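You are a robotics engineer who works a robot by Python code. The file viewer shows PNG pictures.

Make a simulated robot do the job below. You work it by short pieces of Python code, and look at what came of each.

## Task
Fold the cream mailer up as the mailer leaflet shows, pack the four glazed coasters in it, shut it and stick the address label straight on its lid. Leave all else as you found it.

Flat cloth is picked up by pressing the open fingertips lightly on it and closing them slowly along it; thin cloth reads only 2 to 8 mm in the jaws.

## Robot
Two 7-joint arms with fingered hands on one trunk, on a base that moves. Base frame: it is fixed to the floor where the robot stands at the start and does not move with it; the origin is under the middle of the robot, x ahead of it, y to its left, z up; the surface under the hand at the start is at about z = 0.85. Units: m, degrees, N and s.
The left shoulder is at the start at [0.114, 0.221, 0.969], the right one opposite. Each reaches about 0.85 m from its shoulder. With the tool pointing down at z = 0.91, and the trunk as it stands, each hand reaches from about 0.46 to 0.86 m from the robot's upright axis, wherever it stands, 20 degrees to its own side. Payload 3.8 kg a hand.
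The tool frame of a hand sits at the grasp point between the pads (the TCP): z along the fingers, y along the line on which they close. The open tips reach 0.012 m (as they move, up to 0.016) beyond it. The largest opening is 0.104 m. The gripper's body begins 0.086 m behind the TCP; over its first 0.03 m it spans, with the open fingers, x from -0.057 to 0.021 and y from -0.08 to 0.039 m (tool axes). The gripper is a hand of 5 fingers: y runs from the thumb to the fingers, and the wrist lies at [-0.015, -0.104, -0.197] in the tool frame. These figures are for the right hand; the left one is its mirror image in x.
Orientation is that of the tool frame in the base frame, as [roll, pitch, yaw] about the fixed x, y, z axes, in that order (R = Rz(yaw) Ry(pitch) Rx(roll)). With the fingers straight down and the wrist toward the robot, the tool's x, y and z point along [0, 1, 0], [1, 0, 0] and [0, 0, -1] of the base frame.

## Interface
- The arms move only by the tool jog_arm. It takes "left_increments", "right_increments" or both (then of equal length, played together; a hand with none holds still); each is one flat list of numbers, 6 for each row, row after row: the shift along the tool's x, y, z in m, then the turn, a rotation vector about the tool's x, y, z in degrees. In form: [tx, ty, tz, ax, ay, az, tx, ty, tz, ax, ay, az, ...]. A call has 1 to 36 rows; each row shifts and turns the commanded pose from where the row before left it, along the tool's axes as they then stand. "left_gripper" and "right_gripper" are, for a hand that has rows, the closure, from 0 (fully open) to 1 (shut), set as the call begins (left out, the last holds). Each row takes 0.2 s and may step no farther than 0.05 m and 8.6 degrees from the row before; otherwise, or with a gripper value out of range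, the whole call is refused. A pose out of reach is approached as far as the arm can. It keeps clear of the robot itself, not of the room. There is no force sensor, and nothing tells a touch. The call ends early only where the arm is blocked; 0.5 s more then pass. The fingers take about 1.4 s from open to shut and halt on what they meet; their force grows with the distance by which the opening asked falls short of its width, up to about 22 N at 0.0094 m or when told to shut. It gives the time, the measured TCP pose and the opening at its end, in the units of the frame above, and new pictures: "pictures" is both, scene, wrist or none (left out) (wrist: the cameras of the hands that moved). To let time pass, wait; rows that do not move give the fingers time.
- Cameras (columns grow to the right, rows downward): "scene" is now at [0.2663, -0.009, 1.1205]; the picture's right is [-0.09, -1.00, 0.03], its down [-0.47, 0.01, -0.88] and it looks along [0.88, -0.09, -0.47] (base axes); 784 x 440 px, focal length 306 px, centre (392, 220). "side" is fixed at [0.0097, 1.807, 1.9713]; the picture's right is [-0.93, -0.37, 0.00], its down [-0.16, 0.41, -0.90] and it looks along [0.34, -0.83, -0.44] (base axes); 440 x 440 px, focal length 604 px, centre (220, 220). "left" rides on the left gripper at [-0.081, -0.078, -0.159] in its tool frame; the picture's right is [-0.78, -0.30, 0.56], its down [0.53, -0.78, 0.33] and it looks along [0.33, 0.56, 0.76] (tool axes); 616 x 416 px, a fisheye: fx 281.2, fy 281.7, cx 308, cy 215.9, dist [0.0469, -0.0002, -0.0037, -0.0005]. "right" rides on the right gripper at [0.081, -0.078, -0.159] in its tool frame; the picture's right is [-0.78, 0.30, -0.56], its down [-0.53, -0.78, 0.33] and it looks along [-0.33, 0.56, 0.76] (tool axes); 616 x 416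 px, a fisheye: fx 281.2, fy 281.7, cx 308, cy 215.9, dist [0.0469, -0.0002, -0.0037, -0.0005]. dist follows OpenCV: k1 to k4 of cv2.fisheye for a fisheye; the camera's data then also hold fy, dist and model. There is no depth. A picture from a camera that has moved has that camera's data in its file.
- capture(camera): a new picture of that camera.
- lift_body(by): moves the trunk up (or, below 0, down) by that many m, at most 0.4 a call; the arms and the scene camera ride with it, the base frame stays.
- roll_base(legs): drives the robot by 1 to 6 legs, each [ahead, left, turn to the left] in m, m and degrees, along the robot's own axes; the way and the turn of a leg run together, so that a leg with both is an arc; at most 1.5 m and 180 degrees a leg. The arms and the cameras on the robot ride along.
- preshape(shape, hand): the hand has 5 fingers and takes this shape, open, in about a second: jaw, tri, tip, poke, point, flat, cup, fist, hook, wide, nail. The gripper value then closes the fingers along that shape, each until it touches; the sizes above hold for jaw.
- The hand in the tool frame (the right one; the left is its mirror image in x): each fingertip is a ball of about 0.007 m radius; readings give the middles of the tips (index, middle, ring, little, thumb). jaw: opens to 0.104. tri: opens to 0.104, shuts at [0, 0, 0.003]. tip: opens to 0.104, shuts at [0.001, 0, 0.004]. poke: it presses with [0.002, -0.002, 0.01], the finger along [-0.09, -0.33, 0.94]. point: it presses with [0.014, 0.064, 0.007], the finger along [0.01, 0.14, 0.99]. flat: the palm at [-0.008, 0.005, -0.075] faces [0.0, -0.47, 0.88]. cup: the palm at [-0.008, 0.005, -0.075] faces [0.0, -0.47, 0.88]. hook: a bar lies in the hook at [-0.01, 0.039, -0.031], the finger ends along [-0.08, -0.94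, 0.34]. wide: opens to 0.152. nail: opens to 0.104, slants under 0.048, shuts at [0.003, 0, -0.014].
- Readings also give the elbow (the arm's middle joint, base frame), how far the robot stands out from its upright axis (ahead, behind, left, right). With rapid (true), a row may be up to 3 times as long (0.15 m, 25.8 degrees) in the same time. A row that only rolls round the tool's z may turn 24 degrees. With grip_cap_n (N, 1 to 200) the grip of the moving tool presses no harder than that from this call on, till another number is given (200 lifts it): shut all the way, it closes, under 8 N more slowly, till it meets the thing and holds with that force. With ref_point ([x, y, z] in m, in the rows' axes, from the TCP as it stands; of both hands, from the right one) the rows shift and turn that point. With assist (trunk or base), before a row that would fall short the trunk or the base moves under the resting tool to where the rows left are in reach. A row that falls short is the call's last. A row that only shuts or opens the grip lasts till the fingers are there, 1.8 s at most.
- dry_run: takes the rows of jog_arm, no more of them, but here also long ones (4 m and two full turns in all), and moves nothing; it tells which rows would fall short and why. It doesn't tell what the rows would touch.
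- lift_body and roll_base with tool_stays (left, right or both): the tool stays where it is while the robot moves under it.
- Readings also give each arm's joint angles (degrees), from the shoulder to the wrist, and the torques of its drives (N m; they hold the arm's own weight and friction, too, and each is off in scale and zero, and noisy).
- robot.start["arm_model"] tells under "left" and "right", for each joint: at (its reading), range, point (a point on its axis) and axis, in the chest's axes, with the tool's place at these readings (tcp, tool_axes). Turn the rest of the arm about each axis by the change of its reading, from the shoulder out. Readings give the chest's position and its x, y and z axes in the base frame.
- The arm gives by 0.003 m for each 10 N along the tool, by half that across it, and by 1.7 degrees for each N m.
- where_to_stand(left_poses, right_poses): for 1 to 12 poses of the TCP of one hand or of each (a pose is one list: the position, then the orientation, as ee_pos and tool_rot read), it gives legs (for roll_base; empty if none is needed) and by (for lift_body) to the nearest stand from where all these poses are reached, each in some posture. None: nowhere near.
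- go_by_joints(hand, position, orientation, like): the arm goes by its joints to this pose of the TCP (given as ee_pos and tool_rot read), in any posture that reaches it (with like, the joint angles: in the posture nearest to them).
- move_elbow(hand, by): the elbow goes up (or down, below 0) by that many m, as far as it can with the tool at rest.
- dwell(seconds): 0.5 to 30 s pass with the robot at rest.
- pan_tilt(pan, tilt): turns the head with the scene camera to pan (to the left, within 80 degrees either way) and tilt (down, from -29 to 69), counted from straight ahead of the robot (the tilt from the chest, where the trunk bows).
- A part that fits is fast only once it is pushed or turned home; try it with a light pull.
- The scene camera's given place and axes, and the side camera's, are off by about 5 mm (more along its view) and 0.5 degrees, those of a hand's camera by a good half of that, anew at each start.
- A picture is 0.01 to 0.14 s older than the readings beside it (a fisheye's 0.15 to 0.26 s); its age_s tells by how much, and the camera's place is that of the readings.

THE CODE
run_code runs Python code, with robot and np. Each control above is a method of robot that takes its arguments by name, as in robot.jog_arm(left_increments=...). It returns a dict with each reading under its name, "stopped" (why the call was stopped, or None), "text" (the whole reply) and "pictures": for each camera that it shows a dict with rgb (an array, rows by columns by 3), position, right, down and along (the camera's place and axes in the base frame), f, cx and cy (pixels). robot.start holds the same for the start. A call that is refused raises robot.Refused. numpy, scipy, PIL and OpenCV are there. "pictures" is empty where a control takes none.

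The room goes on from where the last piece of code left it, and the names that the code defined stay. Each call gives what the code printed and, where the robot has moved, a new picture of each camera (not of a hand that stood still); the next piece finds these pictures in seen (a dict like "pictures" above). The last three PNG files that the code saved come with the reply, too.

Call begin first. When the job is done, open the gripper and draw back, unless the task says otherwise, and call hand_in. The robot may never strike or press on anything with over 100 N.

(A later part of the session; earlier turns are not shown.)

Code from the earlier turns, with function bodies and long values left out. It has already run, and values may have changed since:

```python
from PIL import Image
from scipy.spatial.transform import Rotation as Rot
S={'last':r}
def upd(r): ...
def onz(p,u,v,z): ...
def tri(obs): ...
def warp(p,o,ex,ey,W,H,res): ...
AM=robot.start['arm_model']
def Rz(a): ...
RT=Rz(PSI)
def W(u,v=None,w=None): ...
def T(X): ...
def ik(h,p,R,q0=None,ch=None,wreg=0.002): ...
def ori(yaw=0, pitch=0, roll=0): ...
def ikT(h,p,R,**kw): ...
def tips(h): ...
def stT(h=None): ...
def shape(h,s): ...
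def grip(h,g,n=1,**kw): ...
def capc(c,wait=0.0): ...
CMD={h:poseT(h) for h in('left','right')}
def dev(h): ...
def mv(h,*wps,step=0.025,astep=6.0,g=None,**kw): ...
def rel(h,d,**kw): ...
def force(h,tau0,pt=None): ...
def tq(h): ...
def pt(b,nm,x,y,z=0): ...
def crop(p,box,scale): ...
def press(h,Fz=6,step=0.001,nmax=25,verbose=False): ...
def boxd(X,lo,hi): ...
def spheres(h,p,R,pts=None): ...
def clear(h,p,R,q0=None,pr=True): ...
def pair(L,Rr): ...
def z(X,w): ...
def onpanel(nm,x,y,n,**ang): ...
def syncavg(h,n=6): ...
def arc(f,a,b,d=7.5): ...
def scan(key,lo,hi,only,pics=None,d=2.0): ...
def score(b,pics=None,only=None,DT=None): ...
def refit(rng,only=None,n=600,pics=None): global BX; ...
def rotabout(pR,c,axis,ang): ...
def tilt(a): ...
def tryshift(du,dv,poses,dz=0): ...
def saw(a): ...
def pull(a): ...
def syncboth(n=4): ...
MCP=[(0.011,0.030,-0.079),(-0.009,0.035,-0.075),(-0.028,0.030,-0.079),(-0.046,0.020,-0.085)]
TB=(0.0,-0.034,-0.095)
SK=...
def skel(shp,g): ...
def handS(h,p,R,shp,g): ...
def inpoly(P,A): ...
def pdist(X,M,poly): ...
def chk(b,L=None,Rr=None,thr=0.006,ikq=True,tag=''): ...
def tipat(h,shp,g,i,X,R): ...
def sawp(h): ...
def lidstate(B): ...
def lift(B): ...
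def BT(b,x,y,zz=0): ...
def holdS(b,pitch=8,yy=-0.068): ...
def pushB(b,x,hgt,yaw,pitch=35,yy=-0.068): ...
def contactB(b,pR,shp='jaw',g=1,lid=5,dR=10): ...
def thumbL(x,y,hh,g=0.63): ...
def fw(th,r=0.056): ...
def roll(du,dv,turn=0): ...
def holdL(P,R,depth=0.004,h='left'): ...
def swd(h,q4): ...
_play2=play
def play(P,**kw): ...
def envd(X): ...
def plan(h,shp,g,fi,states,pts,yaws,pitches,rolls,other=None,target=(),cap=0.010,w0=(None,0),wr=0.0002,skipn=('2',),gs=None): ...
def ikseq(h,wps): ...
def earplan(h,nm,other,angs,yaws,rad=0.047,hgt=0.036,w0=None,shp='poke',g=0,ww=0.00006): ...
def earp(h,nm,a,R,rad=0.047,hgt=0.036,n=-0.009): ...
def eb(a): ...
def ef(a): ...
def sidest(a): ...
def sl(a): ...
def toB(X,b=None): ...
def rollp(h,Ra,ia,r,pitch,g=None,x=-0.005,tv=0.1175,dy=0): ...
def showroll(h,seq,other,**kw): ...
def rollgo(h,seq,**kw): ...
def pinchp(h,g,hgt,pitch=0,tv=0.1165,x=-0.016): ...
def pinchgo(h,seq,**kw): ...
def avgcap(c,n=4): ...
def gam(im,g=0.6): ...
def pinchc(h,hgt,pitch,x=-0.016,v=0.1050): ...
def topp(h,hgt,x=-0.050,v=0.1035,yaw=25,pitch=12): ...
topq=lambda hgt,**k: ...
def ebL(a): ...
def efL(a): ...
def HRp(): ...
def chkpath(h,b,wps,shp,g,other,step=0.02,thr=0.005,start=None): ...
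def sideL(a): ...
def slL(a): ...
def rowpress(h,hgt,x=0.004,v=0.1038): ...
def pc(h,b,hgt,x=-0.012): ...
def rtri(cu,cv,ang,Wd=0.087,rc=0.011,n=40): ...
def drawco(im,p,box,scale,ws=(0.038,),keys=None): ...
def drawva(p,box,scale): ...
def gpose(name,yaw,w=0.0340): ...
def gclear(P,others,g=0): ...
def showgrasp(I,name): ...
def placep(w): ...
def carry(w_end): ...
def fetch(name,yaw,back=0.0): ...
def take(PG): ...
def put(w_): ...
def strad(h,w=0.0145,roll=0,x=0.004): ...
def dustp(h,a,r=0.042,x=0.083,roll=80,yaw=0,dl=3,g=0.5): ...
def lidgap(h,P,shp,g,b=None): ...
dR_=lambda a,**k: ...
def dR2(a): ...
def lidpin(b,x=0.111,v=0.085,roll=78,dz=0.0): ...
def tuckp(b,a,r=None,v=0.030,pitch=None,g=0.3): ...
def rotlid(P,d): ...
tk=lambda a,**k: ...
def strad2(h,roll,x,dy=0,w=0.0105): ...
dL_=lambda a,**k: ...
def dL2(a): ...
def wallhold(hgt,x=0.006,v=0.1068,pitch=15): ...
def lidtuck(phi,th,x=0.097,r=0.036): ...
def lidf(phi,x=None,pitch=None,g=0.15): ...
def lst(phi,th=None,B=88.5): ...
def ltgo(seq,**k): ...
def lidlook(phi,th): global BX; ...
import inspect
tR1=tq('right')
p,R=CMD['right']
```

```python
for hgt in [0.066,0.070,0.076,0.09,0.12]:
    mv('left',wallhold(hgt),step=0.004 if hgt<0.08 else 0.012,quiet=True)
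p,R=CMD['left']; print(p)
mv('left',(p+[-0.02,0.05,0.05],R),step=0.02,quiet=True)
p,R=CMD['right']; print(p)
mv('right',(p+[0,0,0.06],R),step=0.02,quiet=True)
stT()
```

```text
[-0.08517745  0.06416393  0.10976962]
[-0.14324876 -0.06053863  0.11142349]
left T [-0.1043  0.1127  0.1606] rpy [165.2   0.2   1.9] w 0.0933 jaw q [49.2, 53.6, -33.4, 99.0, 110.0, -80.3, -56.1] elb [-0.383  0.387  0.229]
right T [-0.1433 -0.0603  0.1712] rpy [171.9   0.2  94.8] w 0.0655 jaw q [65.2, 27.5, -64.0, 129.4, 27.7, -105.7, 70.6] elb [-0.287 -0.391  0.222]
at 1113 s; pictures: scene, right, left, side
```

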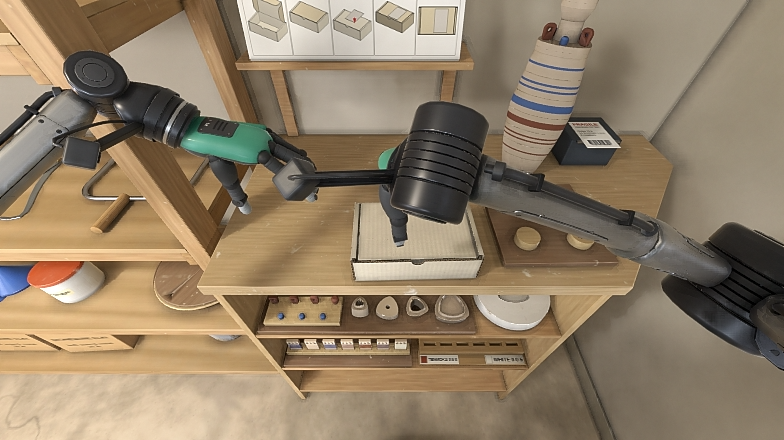

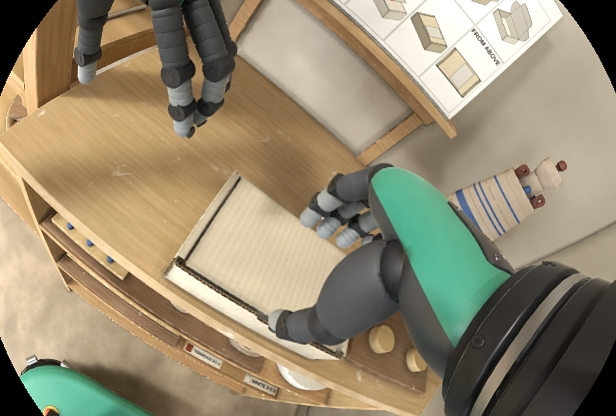

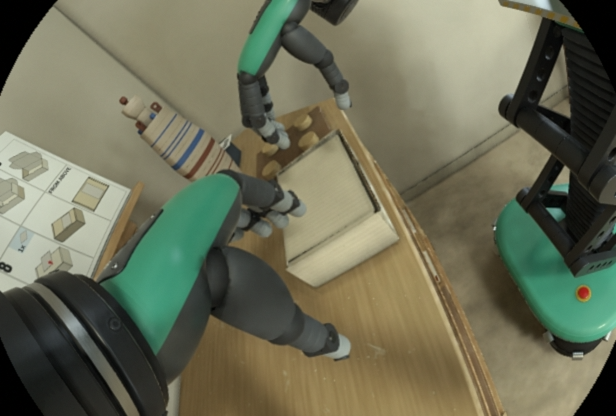

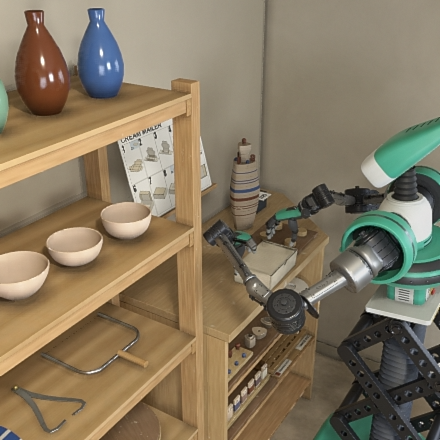

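```python
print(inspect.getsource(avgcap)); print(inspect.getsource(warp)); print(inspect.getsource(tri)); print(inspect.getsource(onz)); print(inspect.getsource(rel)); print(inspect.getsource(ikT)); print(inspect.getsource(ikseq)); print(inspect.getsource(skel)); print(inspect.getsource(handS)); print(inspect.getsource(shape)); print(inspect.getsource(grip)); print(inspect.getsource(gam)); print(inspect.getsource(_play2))
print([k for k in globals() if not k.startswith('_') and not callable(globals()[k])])
upd(robot.pan_tilt(pan=0,tilt=8))
PL=avgcap('scene')
crop(PL,(240,40,490,260),4).save('a.png')
upd(robot.pan_tilt(pan=-30,tilt=28))
PD=avgcap('scene')
crop(PD,(300,140,480,300),5).save('b.png')
```

```text
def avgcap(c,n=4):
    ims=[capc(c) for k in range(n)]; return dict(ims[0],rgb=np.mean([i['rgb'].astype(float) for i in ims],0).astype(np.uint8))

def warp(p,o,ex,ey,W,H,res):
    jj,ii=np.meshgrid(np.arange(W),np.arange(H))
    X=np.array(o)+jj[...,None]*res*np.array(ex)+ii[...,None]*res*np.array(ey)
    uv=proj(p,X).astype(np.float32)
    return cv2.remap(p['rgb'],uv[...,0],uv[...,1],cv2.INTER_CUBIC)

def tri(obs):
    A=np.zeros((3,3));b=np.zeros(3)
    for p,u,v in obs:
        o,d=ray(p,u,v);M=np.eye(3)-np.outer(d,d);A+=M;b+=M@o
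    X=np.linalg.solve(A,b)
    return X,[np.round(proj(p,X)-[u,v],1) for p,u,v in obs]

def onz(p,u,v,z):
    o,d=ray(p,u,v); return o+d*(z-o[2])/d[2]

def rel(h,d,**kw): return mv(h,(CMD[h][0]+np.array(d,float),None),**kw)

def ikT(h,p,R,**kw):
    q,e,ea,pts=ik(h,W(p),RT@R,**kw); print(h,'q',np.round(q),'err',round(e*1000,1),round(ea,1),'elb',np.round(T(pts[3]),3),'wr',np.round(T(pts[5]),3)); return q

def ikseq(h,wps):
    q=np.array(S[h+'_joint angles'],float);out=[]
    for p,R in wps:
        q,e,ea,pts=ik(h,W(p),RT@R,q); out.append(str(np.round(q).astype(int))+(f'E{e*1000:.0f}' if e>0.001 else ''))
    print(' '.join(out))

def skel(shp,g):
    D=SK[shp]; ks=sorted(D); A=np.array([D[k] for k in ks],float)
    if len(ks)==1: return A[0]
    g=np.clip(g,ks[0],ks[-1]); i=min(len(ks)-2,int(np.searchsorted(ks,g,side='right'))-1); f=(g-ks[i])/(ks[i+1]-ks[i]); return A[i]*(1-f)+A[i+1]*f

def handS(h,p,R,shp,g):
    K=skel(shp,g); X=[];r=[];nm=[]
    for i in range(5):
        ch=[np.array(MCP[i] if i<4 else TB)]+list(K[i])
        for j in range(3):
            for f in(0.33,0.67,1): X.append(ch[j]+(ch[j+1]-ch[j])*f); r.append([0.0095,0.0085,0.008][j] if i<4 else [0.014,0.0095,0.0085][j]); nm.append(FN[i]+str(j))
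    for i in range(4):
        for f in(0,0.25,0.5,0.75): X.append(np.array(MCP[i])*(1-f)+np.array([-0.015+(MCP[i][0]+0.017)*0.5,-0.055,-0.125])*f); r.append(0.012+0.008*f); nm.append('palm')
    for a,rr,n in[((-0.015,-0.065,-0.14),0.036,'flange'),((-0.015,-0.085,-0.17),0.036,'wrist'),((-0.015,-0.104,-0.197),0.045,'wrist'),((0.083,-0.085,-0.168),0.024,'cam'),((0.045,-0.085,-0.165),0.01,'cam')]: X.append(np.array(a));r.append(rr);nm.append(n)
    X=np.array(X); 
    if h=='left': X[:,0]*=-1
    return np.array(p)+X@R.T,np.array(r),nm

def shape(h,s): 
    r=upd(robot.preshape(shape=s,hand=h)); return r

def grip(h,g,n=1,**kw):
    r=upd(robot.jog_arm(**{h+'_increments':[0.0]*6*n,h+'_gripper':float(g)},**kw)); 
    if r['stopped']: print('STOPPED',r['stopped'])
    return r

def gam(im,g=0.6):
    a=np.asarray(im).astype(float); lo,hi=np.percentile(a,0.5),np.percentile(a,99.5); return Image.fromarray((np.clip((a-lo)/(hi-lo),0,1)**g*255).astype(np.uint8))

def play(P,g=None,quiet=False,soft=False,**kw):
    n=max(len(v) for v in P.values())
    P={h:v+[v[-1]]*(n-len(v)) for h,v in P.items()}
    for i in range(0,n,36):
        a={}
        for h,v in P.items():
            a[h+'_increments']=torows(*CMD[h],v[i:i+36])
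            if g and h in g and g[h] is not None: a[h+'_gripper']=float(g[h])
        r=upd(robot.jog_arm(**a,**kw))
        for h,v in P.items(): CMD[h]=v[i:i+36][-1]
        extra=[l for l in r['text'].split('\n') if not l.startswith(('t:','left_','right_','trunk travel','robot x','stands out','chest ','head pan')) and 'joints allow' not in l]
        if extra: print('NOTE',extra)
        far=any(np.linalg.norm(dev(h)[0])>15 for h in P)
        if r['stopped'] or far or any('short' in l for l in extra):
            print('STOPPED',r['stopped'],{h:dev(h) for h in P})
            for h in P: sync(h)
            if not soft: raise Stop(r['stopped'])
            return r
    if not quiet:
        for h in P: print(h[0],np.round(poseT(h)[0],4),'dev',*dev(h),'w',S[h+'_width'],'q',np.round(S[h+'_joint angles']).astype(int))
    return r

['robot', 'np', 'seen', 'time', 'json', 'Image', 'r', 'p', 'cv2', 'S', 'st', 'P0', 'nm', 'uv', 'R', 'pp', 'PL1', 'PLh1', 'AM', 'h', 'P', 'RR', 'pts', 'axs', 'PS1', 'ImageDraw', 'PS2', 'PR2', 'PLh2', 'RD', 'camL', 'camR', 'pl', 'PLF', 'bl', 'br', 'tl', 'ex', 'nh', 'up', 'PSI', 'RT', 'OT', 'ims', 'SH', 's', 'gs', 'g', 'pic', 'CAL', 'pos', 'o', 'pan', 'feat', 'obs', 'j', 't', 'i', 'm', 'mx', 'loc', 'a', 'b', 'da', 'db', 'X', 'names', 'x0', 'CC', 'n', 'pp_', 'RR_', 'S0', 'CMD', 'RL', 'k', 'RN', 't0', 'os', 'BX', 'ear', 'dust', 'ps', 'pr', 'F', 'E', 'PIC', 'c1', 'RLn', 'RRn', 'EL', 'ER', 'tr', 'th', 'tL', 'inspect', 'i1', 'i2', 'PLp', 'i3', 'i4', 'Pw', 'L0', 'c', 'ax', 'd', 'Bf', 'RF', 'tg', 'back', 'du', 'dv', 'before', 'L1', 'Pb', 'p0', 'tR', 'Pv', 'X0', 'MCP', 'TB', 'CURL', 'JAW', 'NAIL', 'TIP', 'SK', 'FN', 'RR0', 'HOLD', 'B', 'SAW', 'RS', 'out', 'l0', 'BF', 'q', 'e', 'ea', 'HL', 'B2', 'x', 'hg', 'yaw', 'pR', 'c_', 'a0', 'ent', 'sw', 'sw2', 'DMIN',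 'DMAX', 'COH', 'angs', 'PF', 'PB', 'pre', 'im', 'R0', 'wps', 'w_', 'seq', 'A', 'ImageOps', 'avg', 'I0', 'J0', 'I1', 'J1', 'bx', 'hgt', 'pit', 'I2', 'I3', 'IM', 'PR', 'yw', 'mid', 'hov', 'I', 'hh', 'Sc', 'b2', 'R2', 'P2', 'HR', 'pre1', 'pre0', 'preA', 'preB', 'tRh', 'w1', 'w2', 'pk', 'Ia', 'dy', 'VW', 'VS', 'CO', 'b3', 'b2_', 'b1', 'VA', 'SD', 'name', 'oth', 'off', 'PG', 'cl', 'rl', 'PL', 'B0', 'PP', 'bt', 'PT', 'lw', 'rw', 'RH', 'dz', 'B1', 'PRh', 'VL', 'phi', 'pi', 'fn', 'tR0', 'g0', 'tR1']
at 1116 s; pictures: scene, side, a.png, b.png
```

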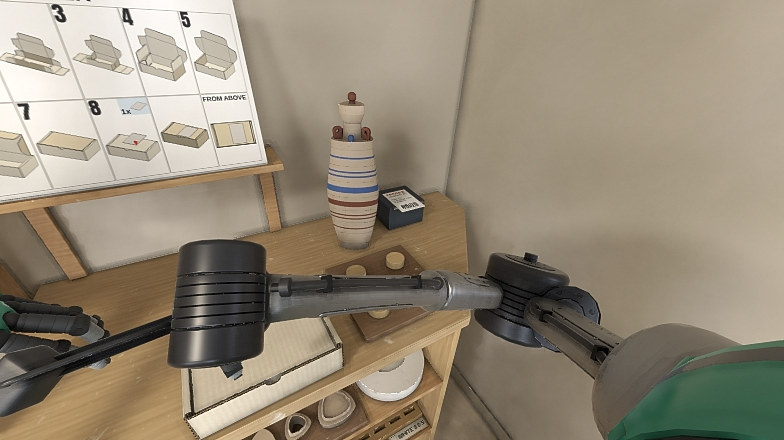

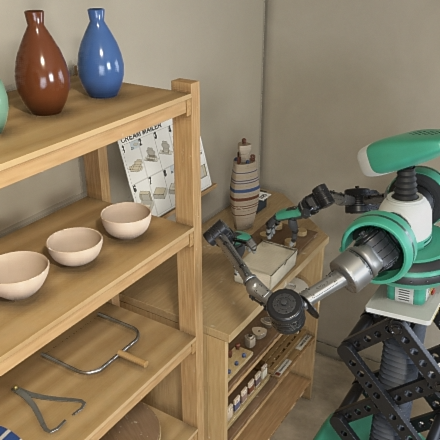

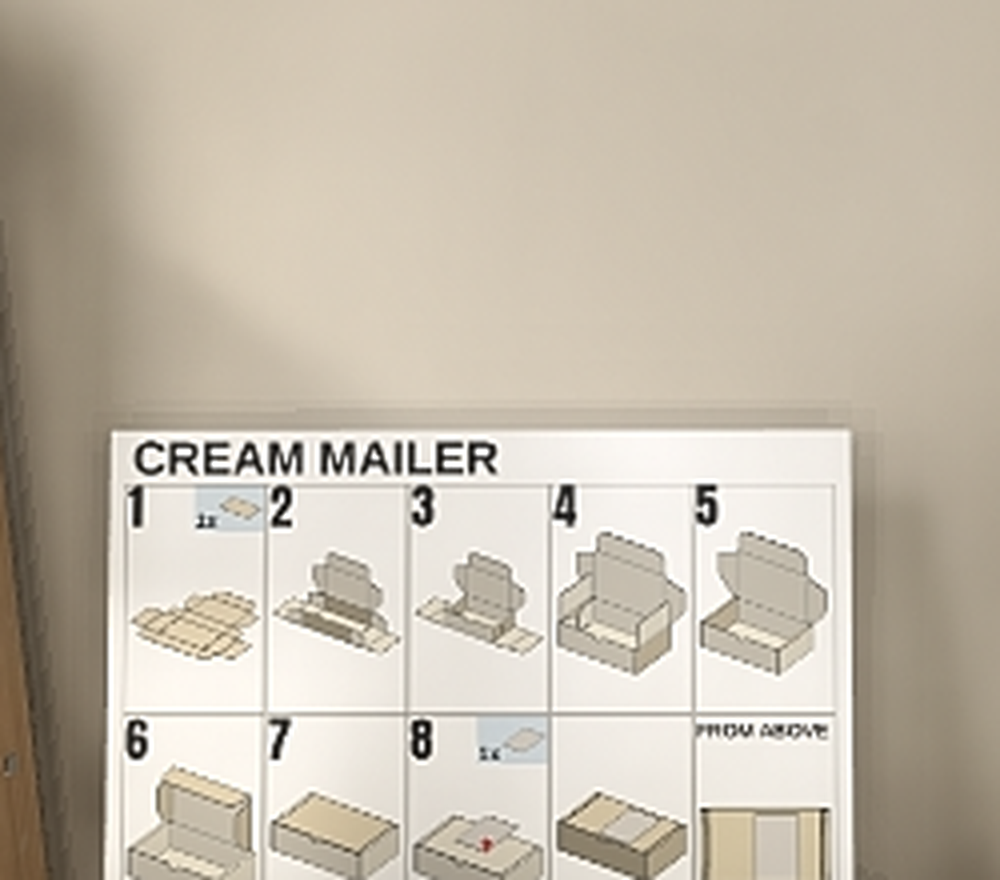

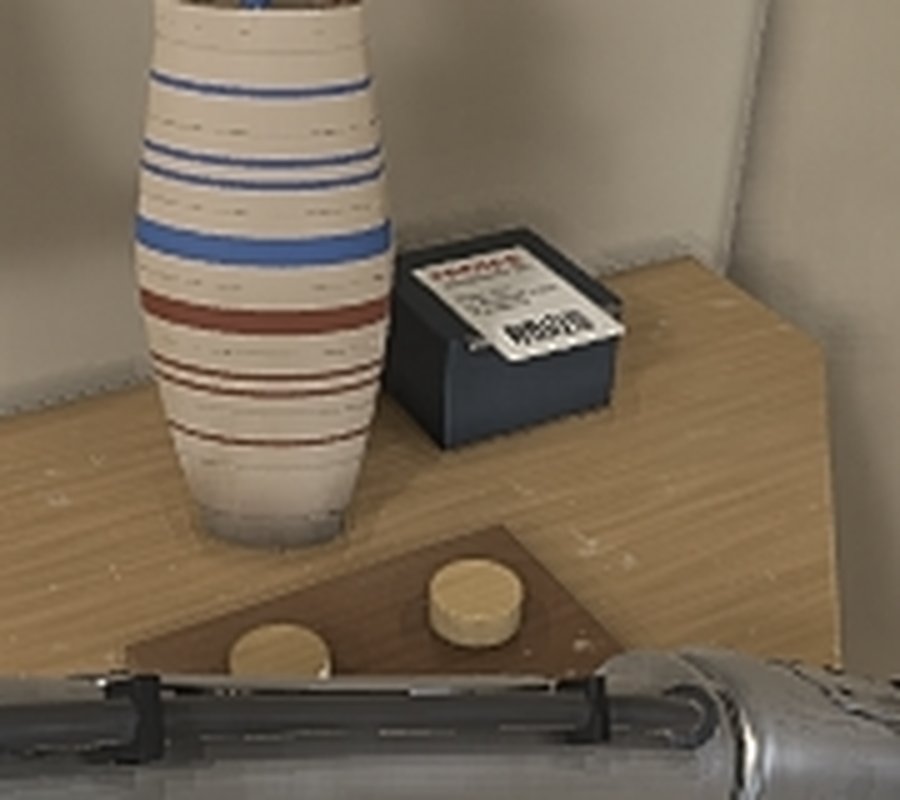

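```python
def cp(x,y,box,sc): return (box[0]+x/sc-0.5,box[1]+y/sc-0.5)
bx=(300,140,480,300)
for nm,(x,y) in dict(FLb=(445,450),FRb=(610,405),tabBR=(692,258),tabR=(825,350),vase=(272,548)).items():
    print(nm,np.round(T(onz(PD,*cp(x,y,bx,5),0.85)),3))
for hgt in (0.06,0.07,0.08):
  print(hgt)
  for nm,(x,y) in dict(FLt=(447,343),FRt=(620,303),BRt=(525,228),lFL=(510,362),lFR=(625,332),lBL=(413,270),lBR=(516,246)).items():
    print('  ',nm,np.round(T(onz(PD,*cp(x,y,bx,5),0.85+hgt)),3),end='')
  print()
print(S['stands out'] if 'stands out' in S else [k for k in S])
upd(robot.pan_tilt(pan=-60,tilt=55))
PW=capc('scene'); Image.fromarray(PW['rgb']).save('a.png')
print(S['text'] if 'text' in S else '')
```

```text
FLb [ 0.195 -0.482 -0.   ]
FRb [ 0.193 -0.598 -0.   ]
tabBR [ 0.333 -0.766  0.   ]
tabR [ 0.188 -0.765  0.   ]
vase [ 0.154 -0.356 -0.   ]
0.06
   FLt [ 0.213 -0.491  0.06 ]   FRt [ 0.21  -0.609  0.06 ]   BRt [ 0.322 -0.611  0.06 ]   lFL [ 0.179 -0.513  0.06 ]   lFR [ 0.179 -0.592  0.06 ]   lBL [ 0.3   -0.516  0.06 ]   lBR [ 0.302 -0.592  0.06 ]
0.07
   FLt [ 0.198 -0.482  0.07 ]   FRt [ 0.195 -0.598  0.07 ]   BRt [ 0.305 -0.6    0.07 ]   lFL [ 0.165 -0.504  0.07 ]   lFR [ 0.165 -0.581  0.07 ]   lBL [ 0.284 -0.507  0.07 ]   lBR [ 0.285 -0.581  0.07 ]
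0.08
   FLt [ 0.183 -0.474  0.08 ]   FRt [ 0.18  -0.586  0.08 ]   BRt [ 0.287 -0.588  0.08 ]   lFL [ 0.151 -0.494  0.08 ]   lFR [ 0.151 -0.569  0.08 ]   lBL [ 0.267 -0.497  0.08 ]   lBR [ 0.268 -0.57   0.08 ]
[0.525, 0.375, 0.525, 0.4]
at 1117 s; pictures: scene, side, a.png
```

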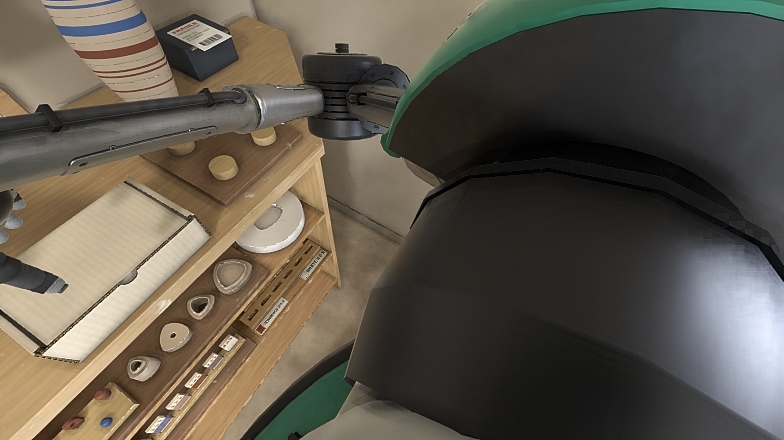

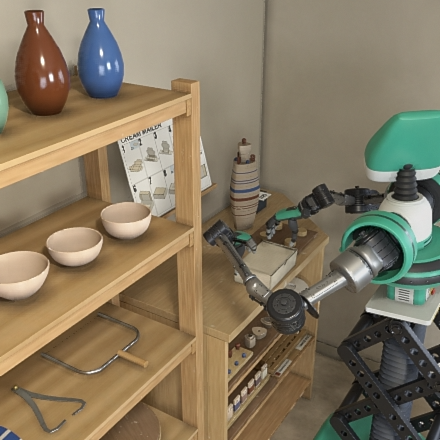

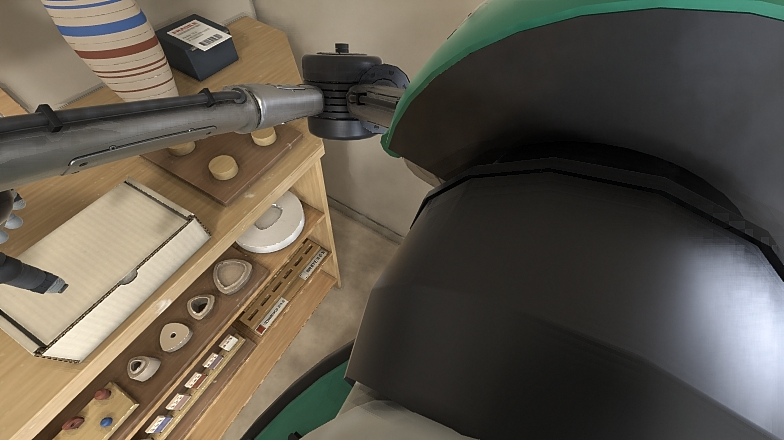

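```python
for x,y in [(332,204),(400,242)]: print(np.round(T(onz(PW,x,y,0.0)),3))
PS=seen['side']
for x,y in [(330,279),(350,288)]: print(np.round(T(onz(PS,x,y,0.0)),3))
upd(robot.pan_tilt(pan=0,tilt=42))
p=capc('scene')
for x,y in [(572,340),(605,435)]: print(np.round(T(onz(p,x,y,0.0)),3))
print(SK.keys(), {k:sorted(v) for k,v in SK.items()})
np.set_printoptions(suppress=True,linewidth=200)
for shp in SK:
    for g in (0.6,0.8,1.0):
        print(shp,g,np.round(skel(shp,g),4).tolist())
print(MCP,TB)
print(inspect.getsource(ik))
print(S.keys())
```

```text
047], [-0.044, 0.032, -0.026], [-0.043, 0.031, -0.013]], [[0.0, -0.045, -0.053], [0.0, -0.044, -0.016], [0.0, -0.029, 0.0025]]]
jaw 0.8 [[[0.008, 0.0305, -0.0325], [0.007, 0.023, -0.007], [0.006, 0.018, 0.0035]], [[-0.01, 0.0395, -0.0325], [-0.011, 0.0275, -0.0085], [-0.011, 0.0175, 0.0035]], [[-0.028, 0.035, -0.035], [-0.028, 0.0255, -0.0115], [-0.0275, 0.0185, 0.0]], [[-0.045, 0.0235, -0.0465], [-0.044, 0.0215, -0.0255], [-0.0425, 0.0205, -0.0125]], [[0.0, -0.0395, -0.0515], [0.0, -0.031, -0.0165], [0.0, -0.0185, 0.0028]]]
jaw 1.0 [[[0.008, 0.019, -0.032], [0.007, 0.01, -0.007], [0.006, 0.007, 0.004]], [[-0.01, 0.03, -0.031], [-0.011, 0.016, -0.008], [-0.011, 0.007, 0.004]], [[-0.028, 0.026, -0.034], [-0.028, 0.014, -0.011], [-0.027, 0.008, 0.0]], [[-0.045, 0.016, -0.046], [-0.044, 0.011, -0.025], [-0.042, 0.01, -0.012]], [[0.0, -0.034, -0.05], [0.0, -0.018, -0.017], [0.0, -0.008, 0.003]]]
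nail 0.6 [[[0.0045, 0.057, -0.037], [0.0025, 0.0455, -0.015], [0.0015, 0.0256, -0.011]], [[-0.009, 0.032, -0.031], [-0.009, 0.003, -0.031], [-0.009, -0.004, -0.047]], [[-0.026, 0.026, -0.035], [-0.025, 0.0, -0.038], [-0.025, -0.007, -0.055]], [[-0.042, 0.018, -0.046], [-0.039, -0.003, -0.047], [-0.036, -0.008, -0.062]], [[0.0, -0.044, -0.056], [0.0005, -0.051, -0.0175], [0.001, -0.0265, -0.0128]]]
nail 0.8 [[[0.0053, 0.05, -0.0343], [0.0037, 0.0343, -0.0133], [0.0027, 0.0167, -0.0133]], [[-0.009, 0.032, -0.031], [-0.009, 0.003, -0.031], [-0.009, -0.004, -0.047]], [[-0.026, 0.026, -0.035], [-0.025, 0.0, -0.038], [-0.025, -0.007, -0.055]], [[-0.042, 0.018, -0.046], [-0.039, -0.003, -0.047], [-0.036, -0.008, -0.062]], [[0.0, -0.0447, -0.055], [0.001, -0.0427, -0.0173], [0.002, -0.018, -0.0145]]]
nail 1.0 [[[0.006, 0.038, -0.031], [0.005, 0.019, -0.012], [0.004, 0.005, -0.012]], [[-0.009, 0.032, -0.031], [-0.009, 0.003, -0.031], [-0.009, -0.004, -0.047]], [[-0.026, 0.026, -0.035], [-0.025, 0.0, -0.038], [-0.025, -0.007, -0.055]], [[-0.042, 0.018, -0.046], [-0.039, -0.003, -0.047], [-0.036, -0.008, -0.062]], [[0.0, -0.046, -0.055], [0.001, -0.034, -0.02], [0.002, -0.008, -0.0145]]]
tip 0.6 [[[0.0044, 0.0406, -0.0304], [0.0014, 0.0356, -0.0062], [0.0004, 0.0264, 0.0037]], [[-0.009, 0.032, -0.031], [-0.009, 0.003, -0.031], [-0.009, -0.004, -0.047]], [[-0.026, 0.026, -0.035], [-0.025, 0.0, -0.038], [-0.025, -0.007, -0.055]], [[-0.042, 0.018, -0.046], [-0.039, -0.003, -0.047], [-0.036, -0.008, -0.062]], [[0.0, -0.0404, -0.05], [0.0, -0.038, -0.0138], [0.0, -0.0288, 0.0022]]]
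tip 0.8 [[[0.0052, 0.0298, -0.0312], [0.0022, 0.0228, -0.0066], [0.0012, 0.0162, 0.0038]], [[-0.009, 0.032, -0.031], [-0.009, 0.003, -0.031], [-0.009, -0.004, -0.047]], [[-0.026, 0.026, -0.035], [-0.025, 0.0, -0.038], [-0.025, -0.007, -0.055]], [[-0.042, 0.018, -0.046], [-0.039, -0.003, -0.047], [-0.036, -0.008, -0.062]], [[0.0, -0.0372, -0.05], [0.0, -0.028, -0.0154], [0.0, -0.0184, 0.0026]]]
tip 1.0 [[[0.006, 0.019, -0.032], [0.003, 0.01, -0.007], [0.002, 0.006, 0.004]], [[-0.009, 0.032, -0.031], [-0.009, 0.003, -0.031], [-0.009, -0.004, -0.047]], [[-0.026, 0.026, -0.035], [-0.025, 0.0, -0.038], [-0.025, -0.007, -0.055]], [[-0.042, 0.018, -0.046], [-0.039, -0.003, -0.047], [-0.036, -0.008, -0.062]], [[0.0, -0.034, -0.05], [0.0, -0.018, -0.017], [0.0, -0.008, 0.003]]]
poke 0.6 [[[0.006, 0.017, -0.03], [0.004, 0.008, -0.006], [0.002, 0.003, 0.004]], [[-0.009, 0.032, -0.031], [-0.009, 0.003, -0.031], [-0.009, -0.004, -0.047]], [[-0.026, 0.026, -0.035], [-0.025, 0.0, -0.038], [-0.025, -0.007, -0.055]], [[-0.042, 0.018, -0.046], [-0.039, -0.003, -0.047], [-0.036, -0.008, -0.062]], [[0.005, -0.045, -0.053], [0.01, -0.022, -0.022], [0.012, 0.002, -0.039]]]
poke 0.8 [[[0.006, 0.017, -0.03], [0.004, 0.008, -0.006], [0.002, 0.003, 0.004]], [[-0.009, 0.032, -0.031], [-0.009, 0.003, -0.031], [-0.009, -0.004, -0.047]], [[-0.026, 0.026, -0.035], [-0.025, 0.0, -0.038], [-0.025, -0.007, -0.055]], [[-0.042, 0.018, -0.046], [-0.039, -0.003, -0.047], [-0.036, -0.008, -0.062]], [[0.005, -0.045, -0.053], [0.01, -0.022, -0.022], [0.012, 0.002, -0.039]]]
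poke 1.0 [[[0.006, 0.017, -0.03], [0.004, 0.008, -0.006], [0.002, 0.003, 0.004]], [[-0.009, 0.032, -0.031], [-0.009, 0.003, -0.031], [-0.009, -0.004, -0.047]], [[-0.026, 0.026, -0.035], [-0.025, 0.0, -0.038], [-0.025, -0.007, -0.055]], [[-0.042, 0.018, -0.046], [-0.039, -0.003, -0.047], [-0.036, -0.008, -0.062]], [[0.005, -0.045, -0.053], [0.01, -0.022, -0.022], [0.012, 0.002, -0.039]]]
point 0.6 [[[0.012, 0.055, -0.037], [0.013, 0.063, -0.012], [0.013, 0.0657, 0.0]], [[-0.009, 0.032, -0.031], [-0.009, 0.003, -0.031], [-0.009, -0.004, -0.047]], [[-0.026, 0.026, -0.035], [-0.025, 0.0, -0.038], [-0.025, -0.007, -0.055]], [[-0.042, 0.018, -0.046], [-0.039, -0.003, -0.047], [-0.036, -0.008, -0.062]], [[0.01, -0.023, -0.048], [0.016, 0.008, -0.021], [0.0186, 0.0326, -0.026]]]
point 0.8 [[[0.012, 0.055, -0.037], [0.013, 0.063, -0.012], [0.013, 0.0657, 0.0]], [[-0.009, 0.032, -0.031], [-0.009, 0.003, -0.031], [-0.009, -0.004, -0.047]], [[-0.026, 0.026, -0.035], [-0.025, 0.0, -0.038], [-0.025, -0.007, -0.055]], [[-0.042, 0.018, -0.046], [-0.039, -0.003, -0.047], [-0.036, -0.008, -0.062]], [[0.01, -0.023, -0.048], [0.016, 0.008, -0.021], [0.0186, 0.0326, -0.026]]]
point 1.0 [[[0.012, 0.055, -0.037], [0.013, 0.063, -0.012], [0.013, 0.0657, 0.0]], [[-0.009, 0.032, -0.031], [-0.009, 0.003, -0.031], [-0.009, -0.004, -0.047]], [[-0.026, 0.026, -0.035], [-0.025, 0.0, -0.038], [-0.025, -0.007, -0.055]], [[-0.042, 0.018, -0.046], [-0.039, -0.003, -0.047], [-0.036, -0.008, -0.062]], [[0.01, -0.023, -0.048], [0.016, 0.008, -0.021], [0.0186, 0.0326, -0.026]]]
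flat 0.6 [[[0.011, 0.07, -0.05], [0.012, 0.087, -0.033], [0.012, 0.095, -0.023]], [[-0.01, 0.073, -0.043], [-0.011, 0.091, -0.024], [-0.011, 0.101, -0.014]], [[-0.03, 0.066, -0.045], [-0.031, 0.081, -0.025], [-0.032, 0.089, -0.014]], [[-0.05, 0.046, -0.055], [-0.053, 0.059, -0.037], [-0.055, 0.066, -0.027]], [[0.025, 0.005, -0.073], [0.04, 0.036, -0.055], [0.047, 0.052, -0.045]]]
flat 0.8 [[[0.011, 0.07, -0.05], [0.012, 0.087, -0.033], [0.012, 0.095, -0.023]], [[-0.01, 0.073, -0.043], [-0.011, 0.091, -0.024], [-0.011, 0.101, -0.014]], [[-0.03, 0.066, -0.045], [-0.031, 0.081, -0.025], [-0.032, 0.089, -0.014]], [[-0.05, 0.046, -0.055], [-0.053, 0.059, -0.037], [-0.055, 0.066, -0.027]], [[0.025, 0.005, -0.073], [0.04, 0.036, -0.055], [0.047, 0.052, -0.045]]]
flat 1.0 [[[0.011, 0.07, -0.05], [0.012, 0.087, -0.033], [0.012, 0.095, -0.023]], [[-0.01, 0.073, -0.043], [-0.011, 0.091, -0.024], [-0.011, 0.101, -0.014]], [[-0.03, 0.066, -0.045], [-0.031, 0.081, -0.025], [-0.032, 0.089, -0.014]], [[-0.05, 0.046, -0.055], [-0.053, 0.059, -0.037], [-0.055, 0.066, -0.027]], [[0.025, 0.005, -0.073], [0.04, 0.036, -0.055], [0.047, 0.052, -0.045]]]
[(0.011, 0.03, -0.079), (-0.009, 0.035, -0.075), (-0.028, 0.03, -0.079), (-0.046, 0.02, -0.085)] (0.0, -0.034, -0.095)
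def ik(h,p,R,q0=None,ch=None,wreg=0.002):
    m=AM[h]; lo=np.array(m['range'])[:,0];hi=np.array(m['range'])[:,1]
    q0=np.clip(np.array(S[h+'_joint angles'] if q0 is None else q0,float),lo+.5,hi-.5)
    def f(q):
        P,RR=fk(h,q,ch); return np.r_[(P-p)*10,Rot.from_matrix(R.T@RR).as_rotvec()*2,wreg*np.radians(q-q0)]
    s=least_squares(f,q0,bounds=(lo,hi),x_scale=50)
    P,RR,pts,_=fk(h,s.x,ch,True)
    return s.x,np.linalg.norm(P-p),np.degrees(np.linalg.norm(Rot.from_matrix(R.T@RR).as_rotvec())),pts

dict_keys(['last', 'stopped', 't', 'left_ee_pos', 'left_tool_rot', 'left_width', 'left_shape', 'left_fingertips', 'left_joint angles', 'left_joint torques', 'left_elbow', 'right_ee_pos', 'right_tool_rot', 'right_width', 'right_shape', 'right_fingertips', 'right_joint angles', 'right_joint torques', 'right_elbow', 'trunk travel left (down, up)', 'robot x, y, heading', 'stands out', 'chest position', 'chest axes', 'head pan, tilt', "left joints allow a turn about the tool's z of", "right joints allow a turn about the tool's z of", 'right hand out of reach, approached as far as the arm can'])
at 1119 s; pictures: scene, side
```

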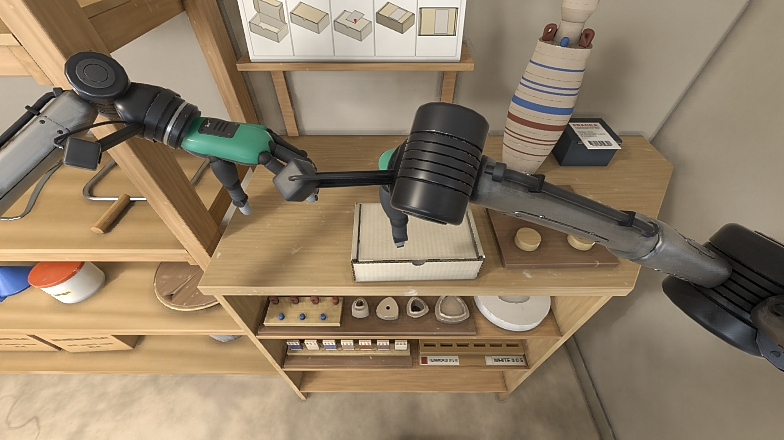

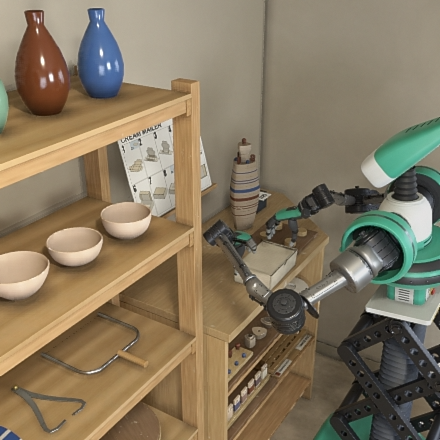

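```python
for x,y in [(332,204),(400,242)]: print(np.round(T(onz(PW,x,y,0.0)),3))
for x,y in [(330,279),(350,288)]: print(np.round(T(onz(PS,x,y,0.0)),3))
for x,y in [(572,340),(605,435)]: print(np.round(T(onz(p,x,y,0.0)),3))
for x,y in [(632,292),(672,165),(645,135)]: print(np.round(T(onz(p,x,y,0.85)),3))
print(S['stands out'],S['robot x, y, heading'],S['trunk travel left (down, up)'])
print(list(SK.keys()))
```

```text
[ 0.154 -0.814 -0.85 ]
[-0.253 -0.812 -0.85 ]
[ 0.209 -1.509 -0.85 ]
[ 0.065 -1.476 -0.85 ]
[ 0.087 -0.835 -0.85 ]
[-0.252 -0.817 -0.85 ]
[-0.166 -0.472  0.   ]
[ 0.196 -0.766  0.   ]
[ 0.337 -0.777  0.   ]
[0.525, 0.375, 0.525, 0.4] [0.07, 0.1348, -9.6] [-0.271, 0.185]
['jaw', 'nail', 'tip', 'poke', 'point', 'flat']
at 1119 s; pictures: none, as the robot has not moved
```

```python
crop(PL,(335,212,455,285),10).save('a.png')
def palmup(yaw=0,down=0,roll=0): return ori(yaw,90-down)@Rz(180+roll)
print(np.round(palmup(),2))
rs=np.random.RandomState(1)
def iks(h,p,R,n=12):
    out=[]
    lo=np.array(AM[h]['range'])[:,0];hi=np.array(AM[h]['range'])[:,1]
    for k in range(n):
        q0=np.array(S[h+'_joint angles'],float); 
        if k: q0[4:]=rs.uniform(lo[4:],hi[4:])*0.8
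        q,e,ea,pts=ik(h,W(p),RT@R,q0)
        if e<0.002 and ea<1 and not any(np.abs(q-o).max()<25 for o in out): out.append(q); print(np.round(q).astype(int),'elb',np.round(T(pts[3]),2))
for dv in (0.14,0.19):
    print('shift',dv); iks('right',np.array([0.18,-0.543+dv,0.07]),palmup(0,5)); print(' box'); iks('right',np.array([-0.117,-0.115+dv,0.10]),palmup(1.6,20))
print('box, no shift'); iks('right',np.array([-0.117,-0.115,0.10]),palmup(1.6,20))
```

```text
[[ 0. -0.  1.]
 [-1. -0.  0.]
 [ 0. -1. -0.]]
shift 0.14
[  88   45 -106   65   60  -26 -134] elb [-0.3  -0.47  0.31]
[  65   44  -66   65   48  -38 -150] elb [-0.32 -0.46  0.24]
[ 108   34 -147   65   65  -11 -110] elb [-0.28 -0.43  0.38]
[  86   46 -103   65 -121   28   44] elb [-0.31 -0.47  0.3 ]
 box
[  91    8 -100  107   50  -87  -78] elb [-0.24 -0.29  0.32]
[  88    8  -98  107 -132   89  101] elb [-0.24 -0.29  0.31]
[ 21 -15 -49 107 157 104  39] elb [-0.44 -0.18  0.09]
[  27  -10  -53  107  -15 -107 -134] elb [-0.41 -0.21  0.09]
shift 0.19
[ 108   29 -147   68   55  -15  -96] elb [-0.27 -0.41  0.38]
[ 42   3   6  68   5 -58 172] elb [-0.33 -0.3   0.13]
[ 52 -18  41  68 164  56 -33] elb [-0.31 -0.2   0.17]
[  57   37  -51   68 -145   46   30] elb [-0.32 -0.43  0.21]
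[  75   42  -84   68   46  -37 -134] elb [-0.31 -0.45  0.27]
 box
[ 89  -2 -98  97  50 -88 -79] elb [-0.24 -0.24  0.31]
[ 30 -17 -55  97 164 105  50] elb [-0.4  -0.17  0.11]
[  76   -1  -88   97 -142   97   92] elb [-0.25 -0.24  0.25]
[ 122  -14 -122   97   79  -60  -65] elb [-0.28 -0.18  0.46]
[  22  -23  -50   97  -27 -102 -139] elb [-0.44 -0.14  0.1 ]
[ 112   -9 -116   97 -110   69  112] elb [-0.25 -0.21  0.42]
box, no shift
[  93   36 -103  128   46  -82  -83] elb [-0.28 -0.43  0.33]
[  52   33  -67  128 -154  100   73] elb [-0.33 -0.42  0.18]
[  7  -7 -32 128 159 103  19] elb [-0.49 -0.23  0.06]
[  24   14  -43  128    1 -107 -136] elb [-0.42 -0.33  0.08]
[ 102   34 -111  128 -131   77  102] elb [-0.27 -0.42  0.37]
at 1119 s; pictures: a.png
```

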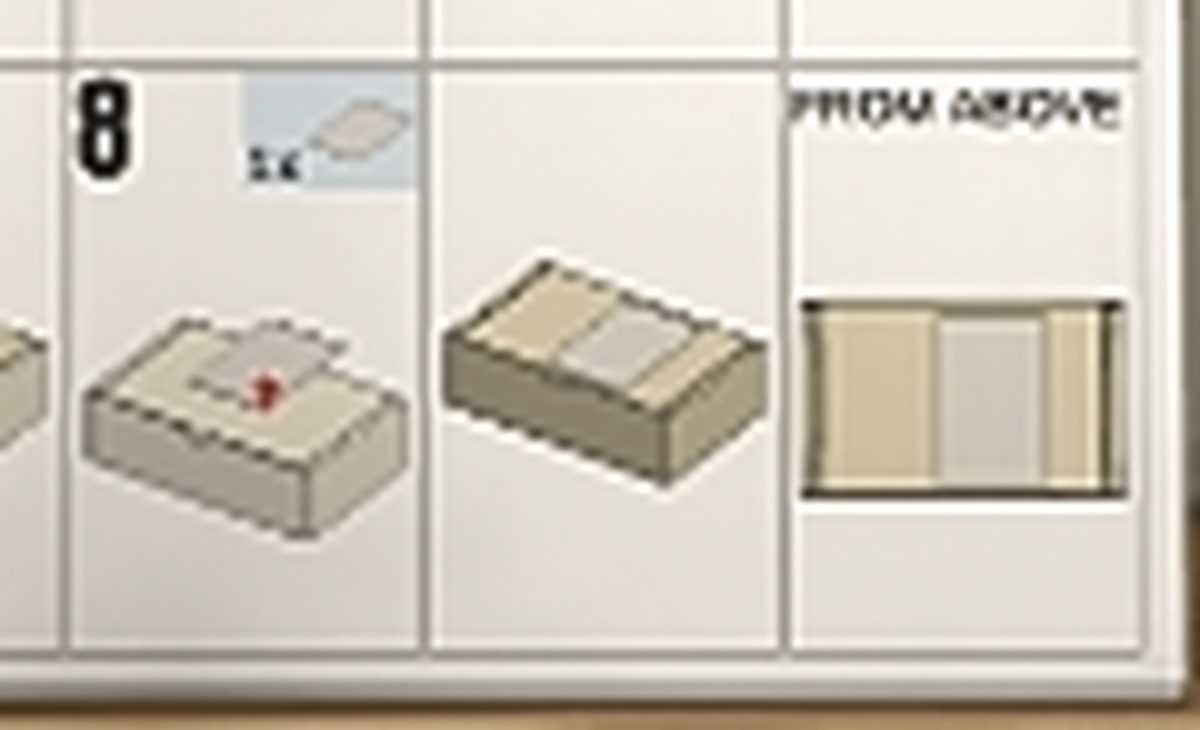

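```python
BX=lst(-1.4,85,B=90.3); BX.update(u=-0.0751,v=-0.0966,yaw=1.6,F=85)
print(np.round(tips('left'),3),np.round(tips('right'),3))
roll(0,-0.17)
stT()
```

```text
[[-0.109  0.059  0.17 ]
 [-0.092  0.06   0.171]
 [-0.074  0.062  0.175]
 [-0.06   0.067  0.19 ]
 [-0.106  0.165  0.143]] [[-0.104 -0.051  0.173]
 [-0.102 -0.068  0.173]
 [-0.103 -0.085  0.177]
 [-0.1   -0.1    0.19 ]
 [-0.183 -0.065  0.163]]
base [-0.565 -0.228  0.   ] None
left T [-0.1045 -0.0568  0.1603] rpy [165.1   0.2   2. ] w 0.0933 jaw q [48.9, 53.7, -33.3, 99.2, 110.0, -80.2, -56.1] elb [-0.386  0.219  0.228]
right T [-0.1436 -0.232   0.1698] rpy [171.9   0.3  94.9] w 0.0655 jaw q [65.1, 27.5, -64.1, 129.5, 27.6, -105.8, 70.6] elb [-0.286 -0.561  0.221]
at 1124 s; pictures: scene, right, left, side
```

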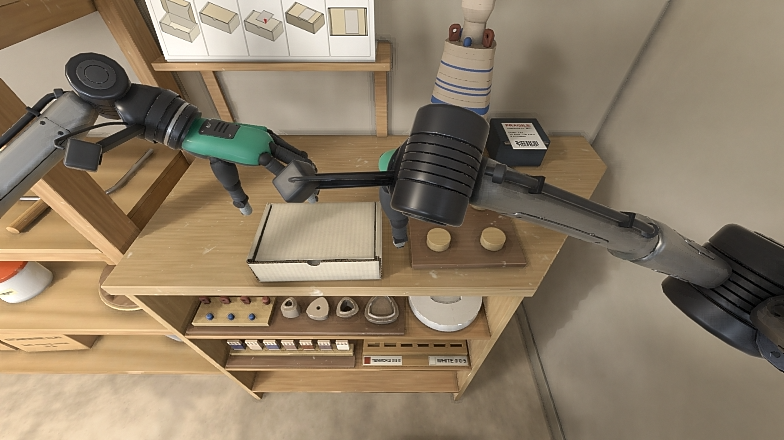

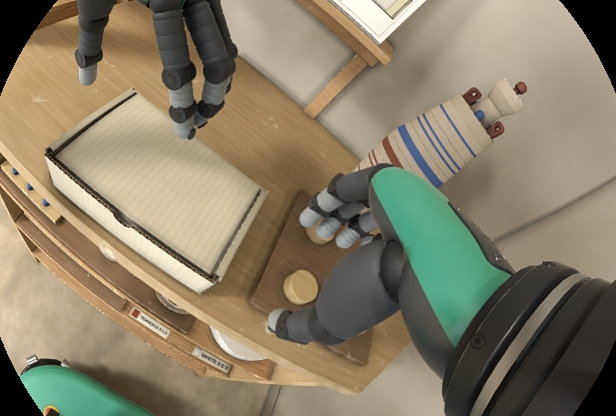

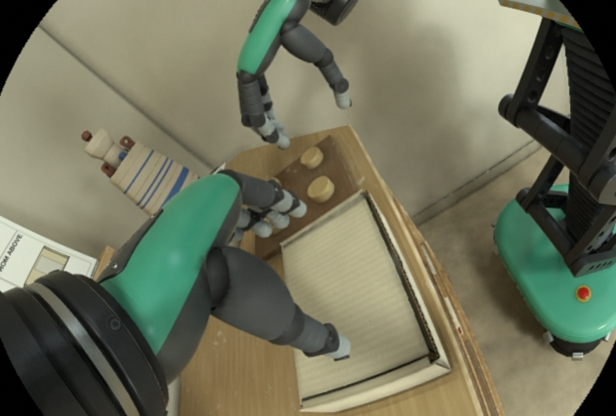

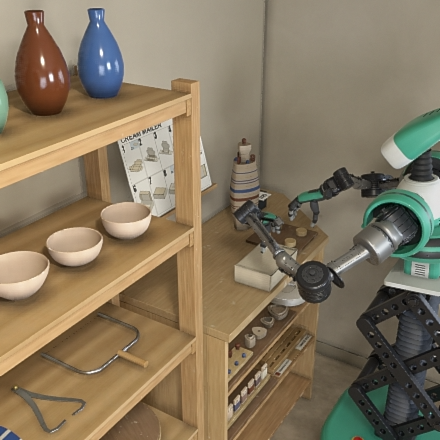

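```python
WR=np.array([-0.015,-0.104,-0.197])
def atwr(wr,R): return (np.array(wr,float)-R@WR,R)
Ra=ori(0,15)
Rb=palmup(0,15)
rv=Rot.from_matrix(Rb@Ra.T).as_rotvec(); ax=rv/np.linalg.norm(rv); print(ax,np.degrees(np.linalg.norm(rv)))
for sg in (1,-1):
    wps=[atwr((-0.24,-0.36,0.36),Ra)]+[atwr((-0.22,-0.38-0.02*k,0.35-0.005*k),Rot.from_rotvec(sg*ax*np.radians(30*k)).as_matrix()@Ra) for k in range(1,7)]+[(np.array([0.04,-0.543,0.13]),Rb)]
    ikseq('right',wps)
    chkpath('right',BX,wps,'jaw',0.38,(CMD['left'],'jaw',0.1))
    print([np.round(w[0],2).tolist() for w in wps])
```

```text
[ 0.70710678 -0.         -0.70710678] 180.0
[ 62  49 -54 134  30 -93  65] [ 53  53 -46 131  29 -89  89] [ 44  53 -37 132  29 -92 113] [ 34  51 -26 132  29 -94 137] [ 26  45 -15 132  28 -97 158] [  19   30   -4  132   22 -102  172] [  19    0   10  131    4 -107  172] [ 29   2  12 107   5 -93 170]
31 steps {}
[[-0.09, -0.34, 0.2], [-0.06, -0.38, 0.19], [-0.06, -0.41, 0.19], [-0.05, -0.43, 0.19], [-0.05, -0.46, 0.18], [-0.05, -0.49, 0.18], [-0.06, -0.52, 0.17], [0.04, -0.54, 0.13]]
[ 62  49 -54 134  30 -93  65] [ 64  58 -57 131  36 -79  35] [ 67  64 -61 132  42 -73   5] [ 69  69 -64 132  47 -69 -27] [ 71  73 -67 132  51 -67 -59] [ 72  77 -70 132  54 -67 -91] [  73   81  -72  131   54  -66 -123] [  72   68  -74  107   54  -59 -133]
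31 steps {}
[[-0.09, -0.34, 0.2], [-0.07, -0.39, 0.18], [-0.07, -0.42, 0.17], [-0.07, -0.45, 0.17], [-0.07, -0.47, 0.17], [-0.06, -0.5, 0.17], [-0.06, -0.52, 0.17], [0.04, -0.54, 0.13]]
at 1124 s; pictures: none, as the robot has not moved
```

```python
wps=[atwr((-0.22,-0.30,0.35),Ra)]+[atwr((-0.20,-0.31-0.012*k,0.34-0.005*k),Rot.from_rotvec(-ax*np.radians(30*k)).as_matrix()@Ra) for k in range(1,7)]
q=np.array(S['right_joint angles'],float)
for p_,R_ in wps:
    q,e,ea,pts=ik('right',W(p_),RT@R_,q); print(np.round(q).astype(int),np.round(T(pts[3]),2),np.round(p_,2))
chkpath('right',BX,wps,'jaw',0.38,(CMD['left'],'jaw',0.1))
for w_ in wps:
    mv('right',w_,step=0.02,astep=7,quiet=True); el=T(S['right_elbow']); print(np.round(S['right_joint angles']).astype(int),np.round(el,3),dev('right'))
    if el[1]<-0.68: break
```

```text
[ 66  36 -61 125  24 -96  67] [-0.3  -0.6   0.24] [-0.07 -0.28  0.19]
[ 70  42 -66 123  30 -85  39] [-0.31 -0.62  0.26] [-0.05 -0.31  0.17]
[ 75  46 -72 124  35 -80  12] [-0.31 -0.64  0.28] [-0.05 -0.33  0.16]
[ 79  49 -77 124  40 -76 -16] [-0.32 -0.65  0.29] [-0.05 -0.35  0.16]
[ 83  52 -82 125  45 -75 -46] [-0.33 -0.66  0.31] [-0.05 -0.37  0.16]
[ 88  55 -88 126  48 -74 -75] [-0.33 -0.67  0.32] [-0.04 -0.39  0.16]
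[  92   57  -93  126   48  -75 -104] [-0.34 -0.68  0.33] [-0.04 -0.4   0.16]
23 steps {}
[ 65  36 -60 124  24 -96  66] [-0.297 -0.597  0.233] (array([ 0.7, -1.9, -2.1]), array([-0.2, -0. ,  0.3]))
[ 70  42 -66 122  30 -85  39] [-0.307 -0.623  0.254] (array([ 0.6, -0.2, -0.1]), array([-0.2, -0.1, -0. ]))
[ 74  46 -71 124  35 -80  12] [-0.315 -0.637  0.275] (array([-0.2,  0.2,  0.6]), array([-0.1, -0.3,  0.1]))
[ 80  49 -78 124  41 -76 -17] [-0.321 -0.651  0.298] (array([ 1.2, -0.5, -0.5]), array([-0.1, -0.1,  0.4]))
[ 84  52 -83 125  45 -74 -46] [-0.327 -0.662  0.309] (array([ 1. ,  0.5, -2.2]), array([ 0.1, -0.3,  0.4]))
[ 89  55 -89 125  48 -73 -74] [-0.334 -0.674  0.324] (array([-0.4,  1.1, -2.3]), array([ 0.1, -0.2,  0.5]))
[  93   57  -94  126   49  -74 -104] [-0.338 -0.676  0.338] (array([-0.5, -0.2, -1.4]), array([-0.2,  0.2,  0.2]))
at 1134 s; pictures: scene, right, side
```

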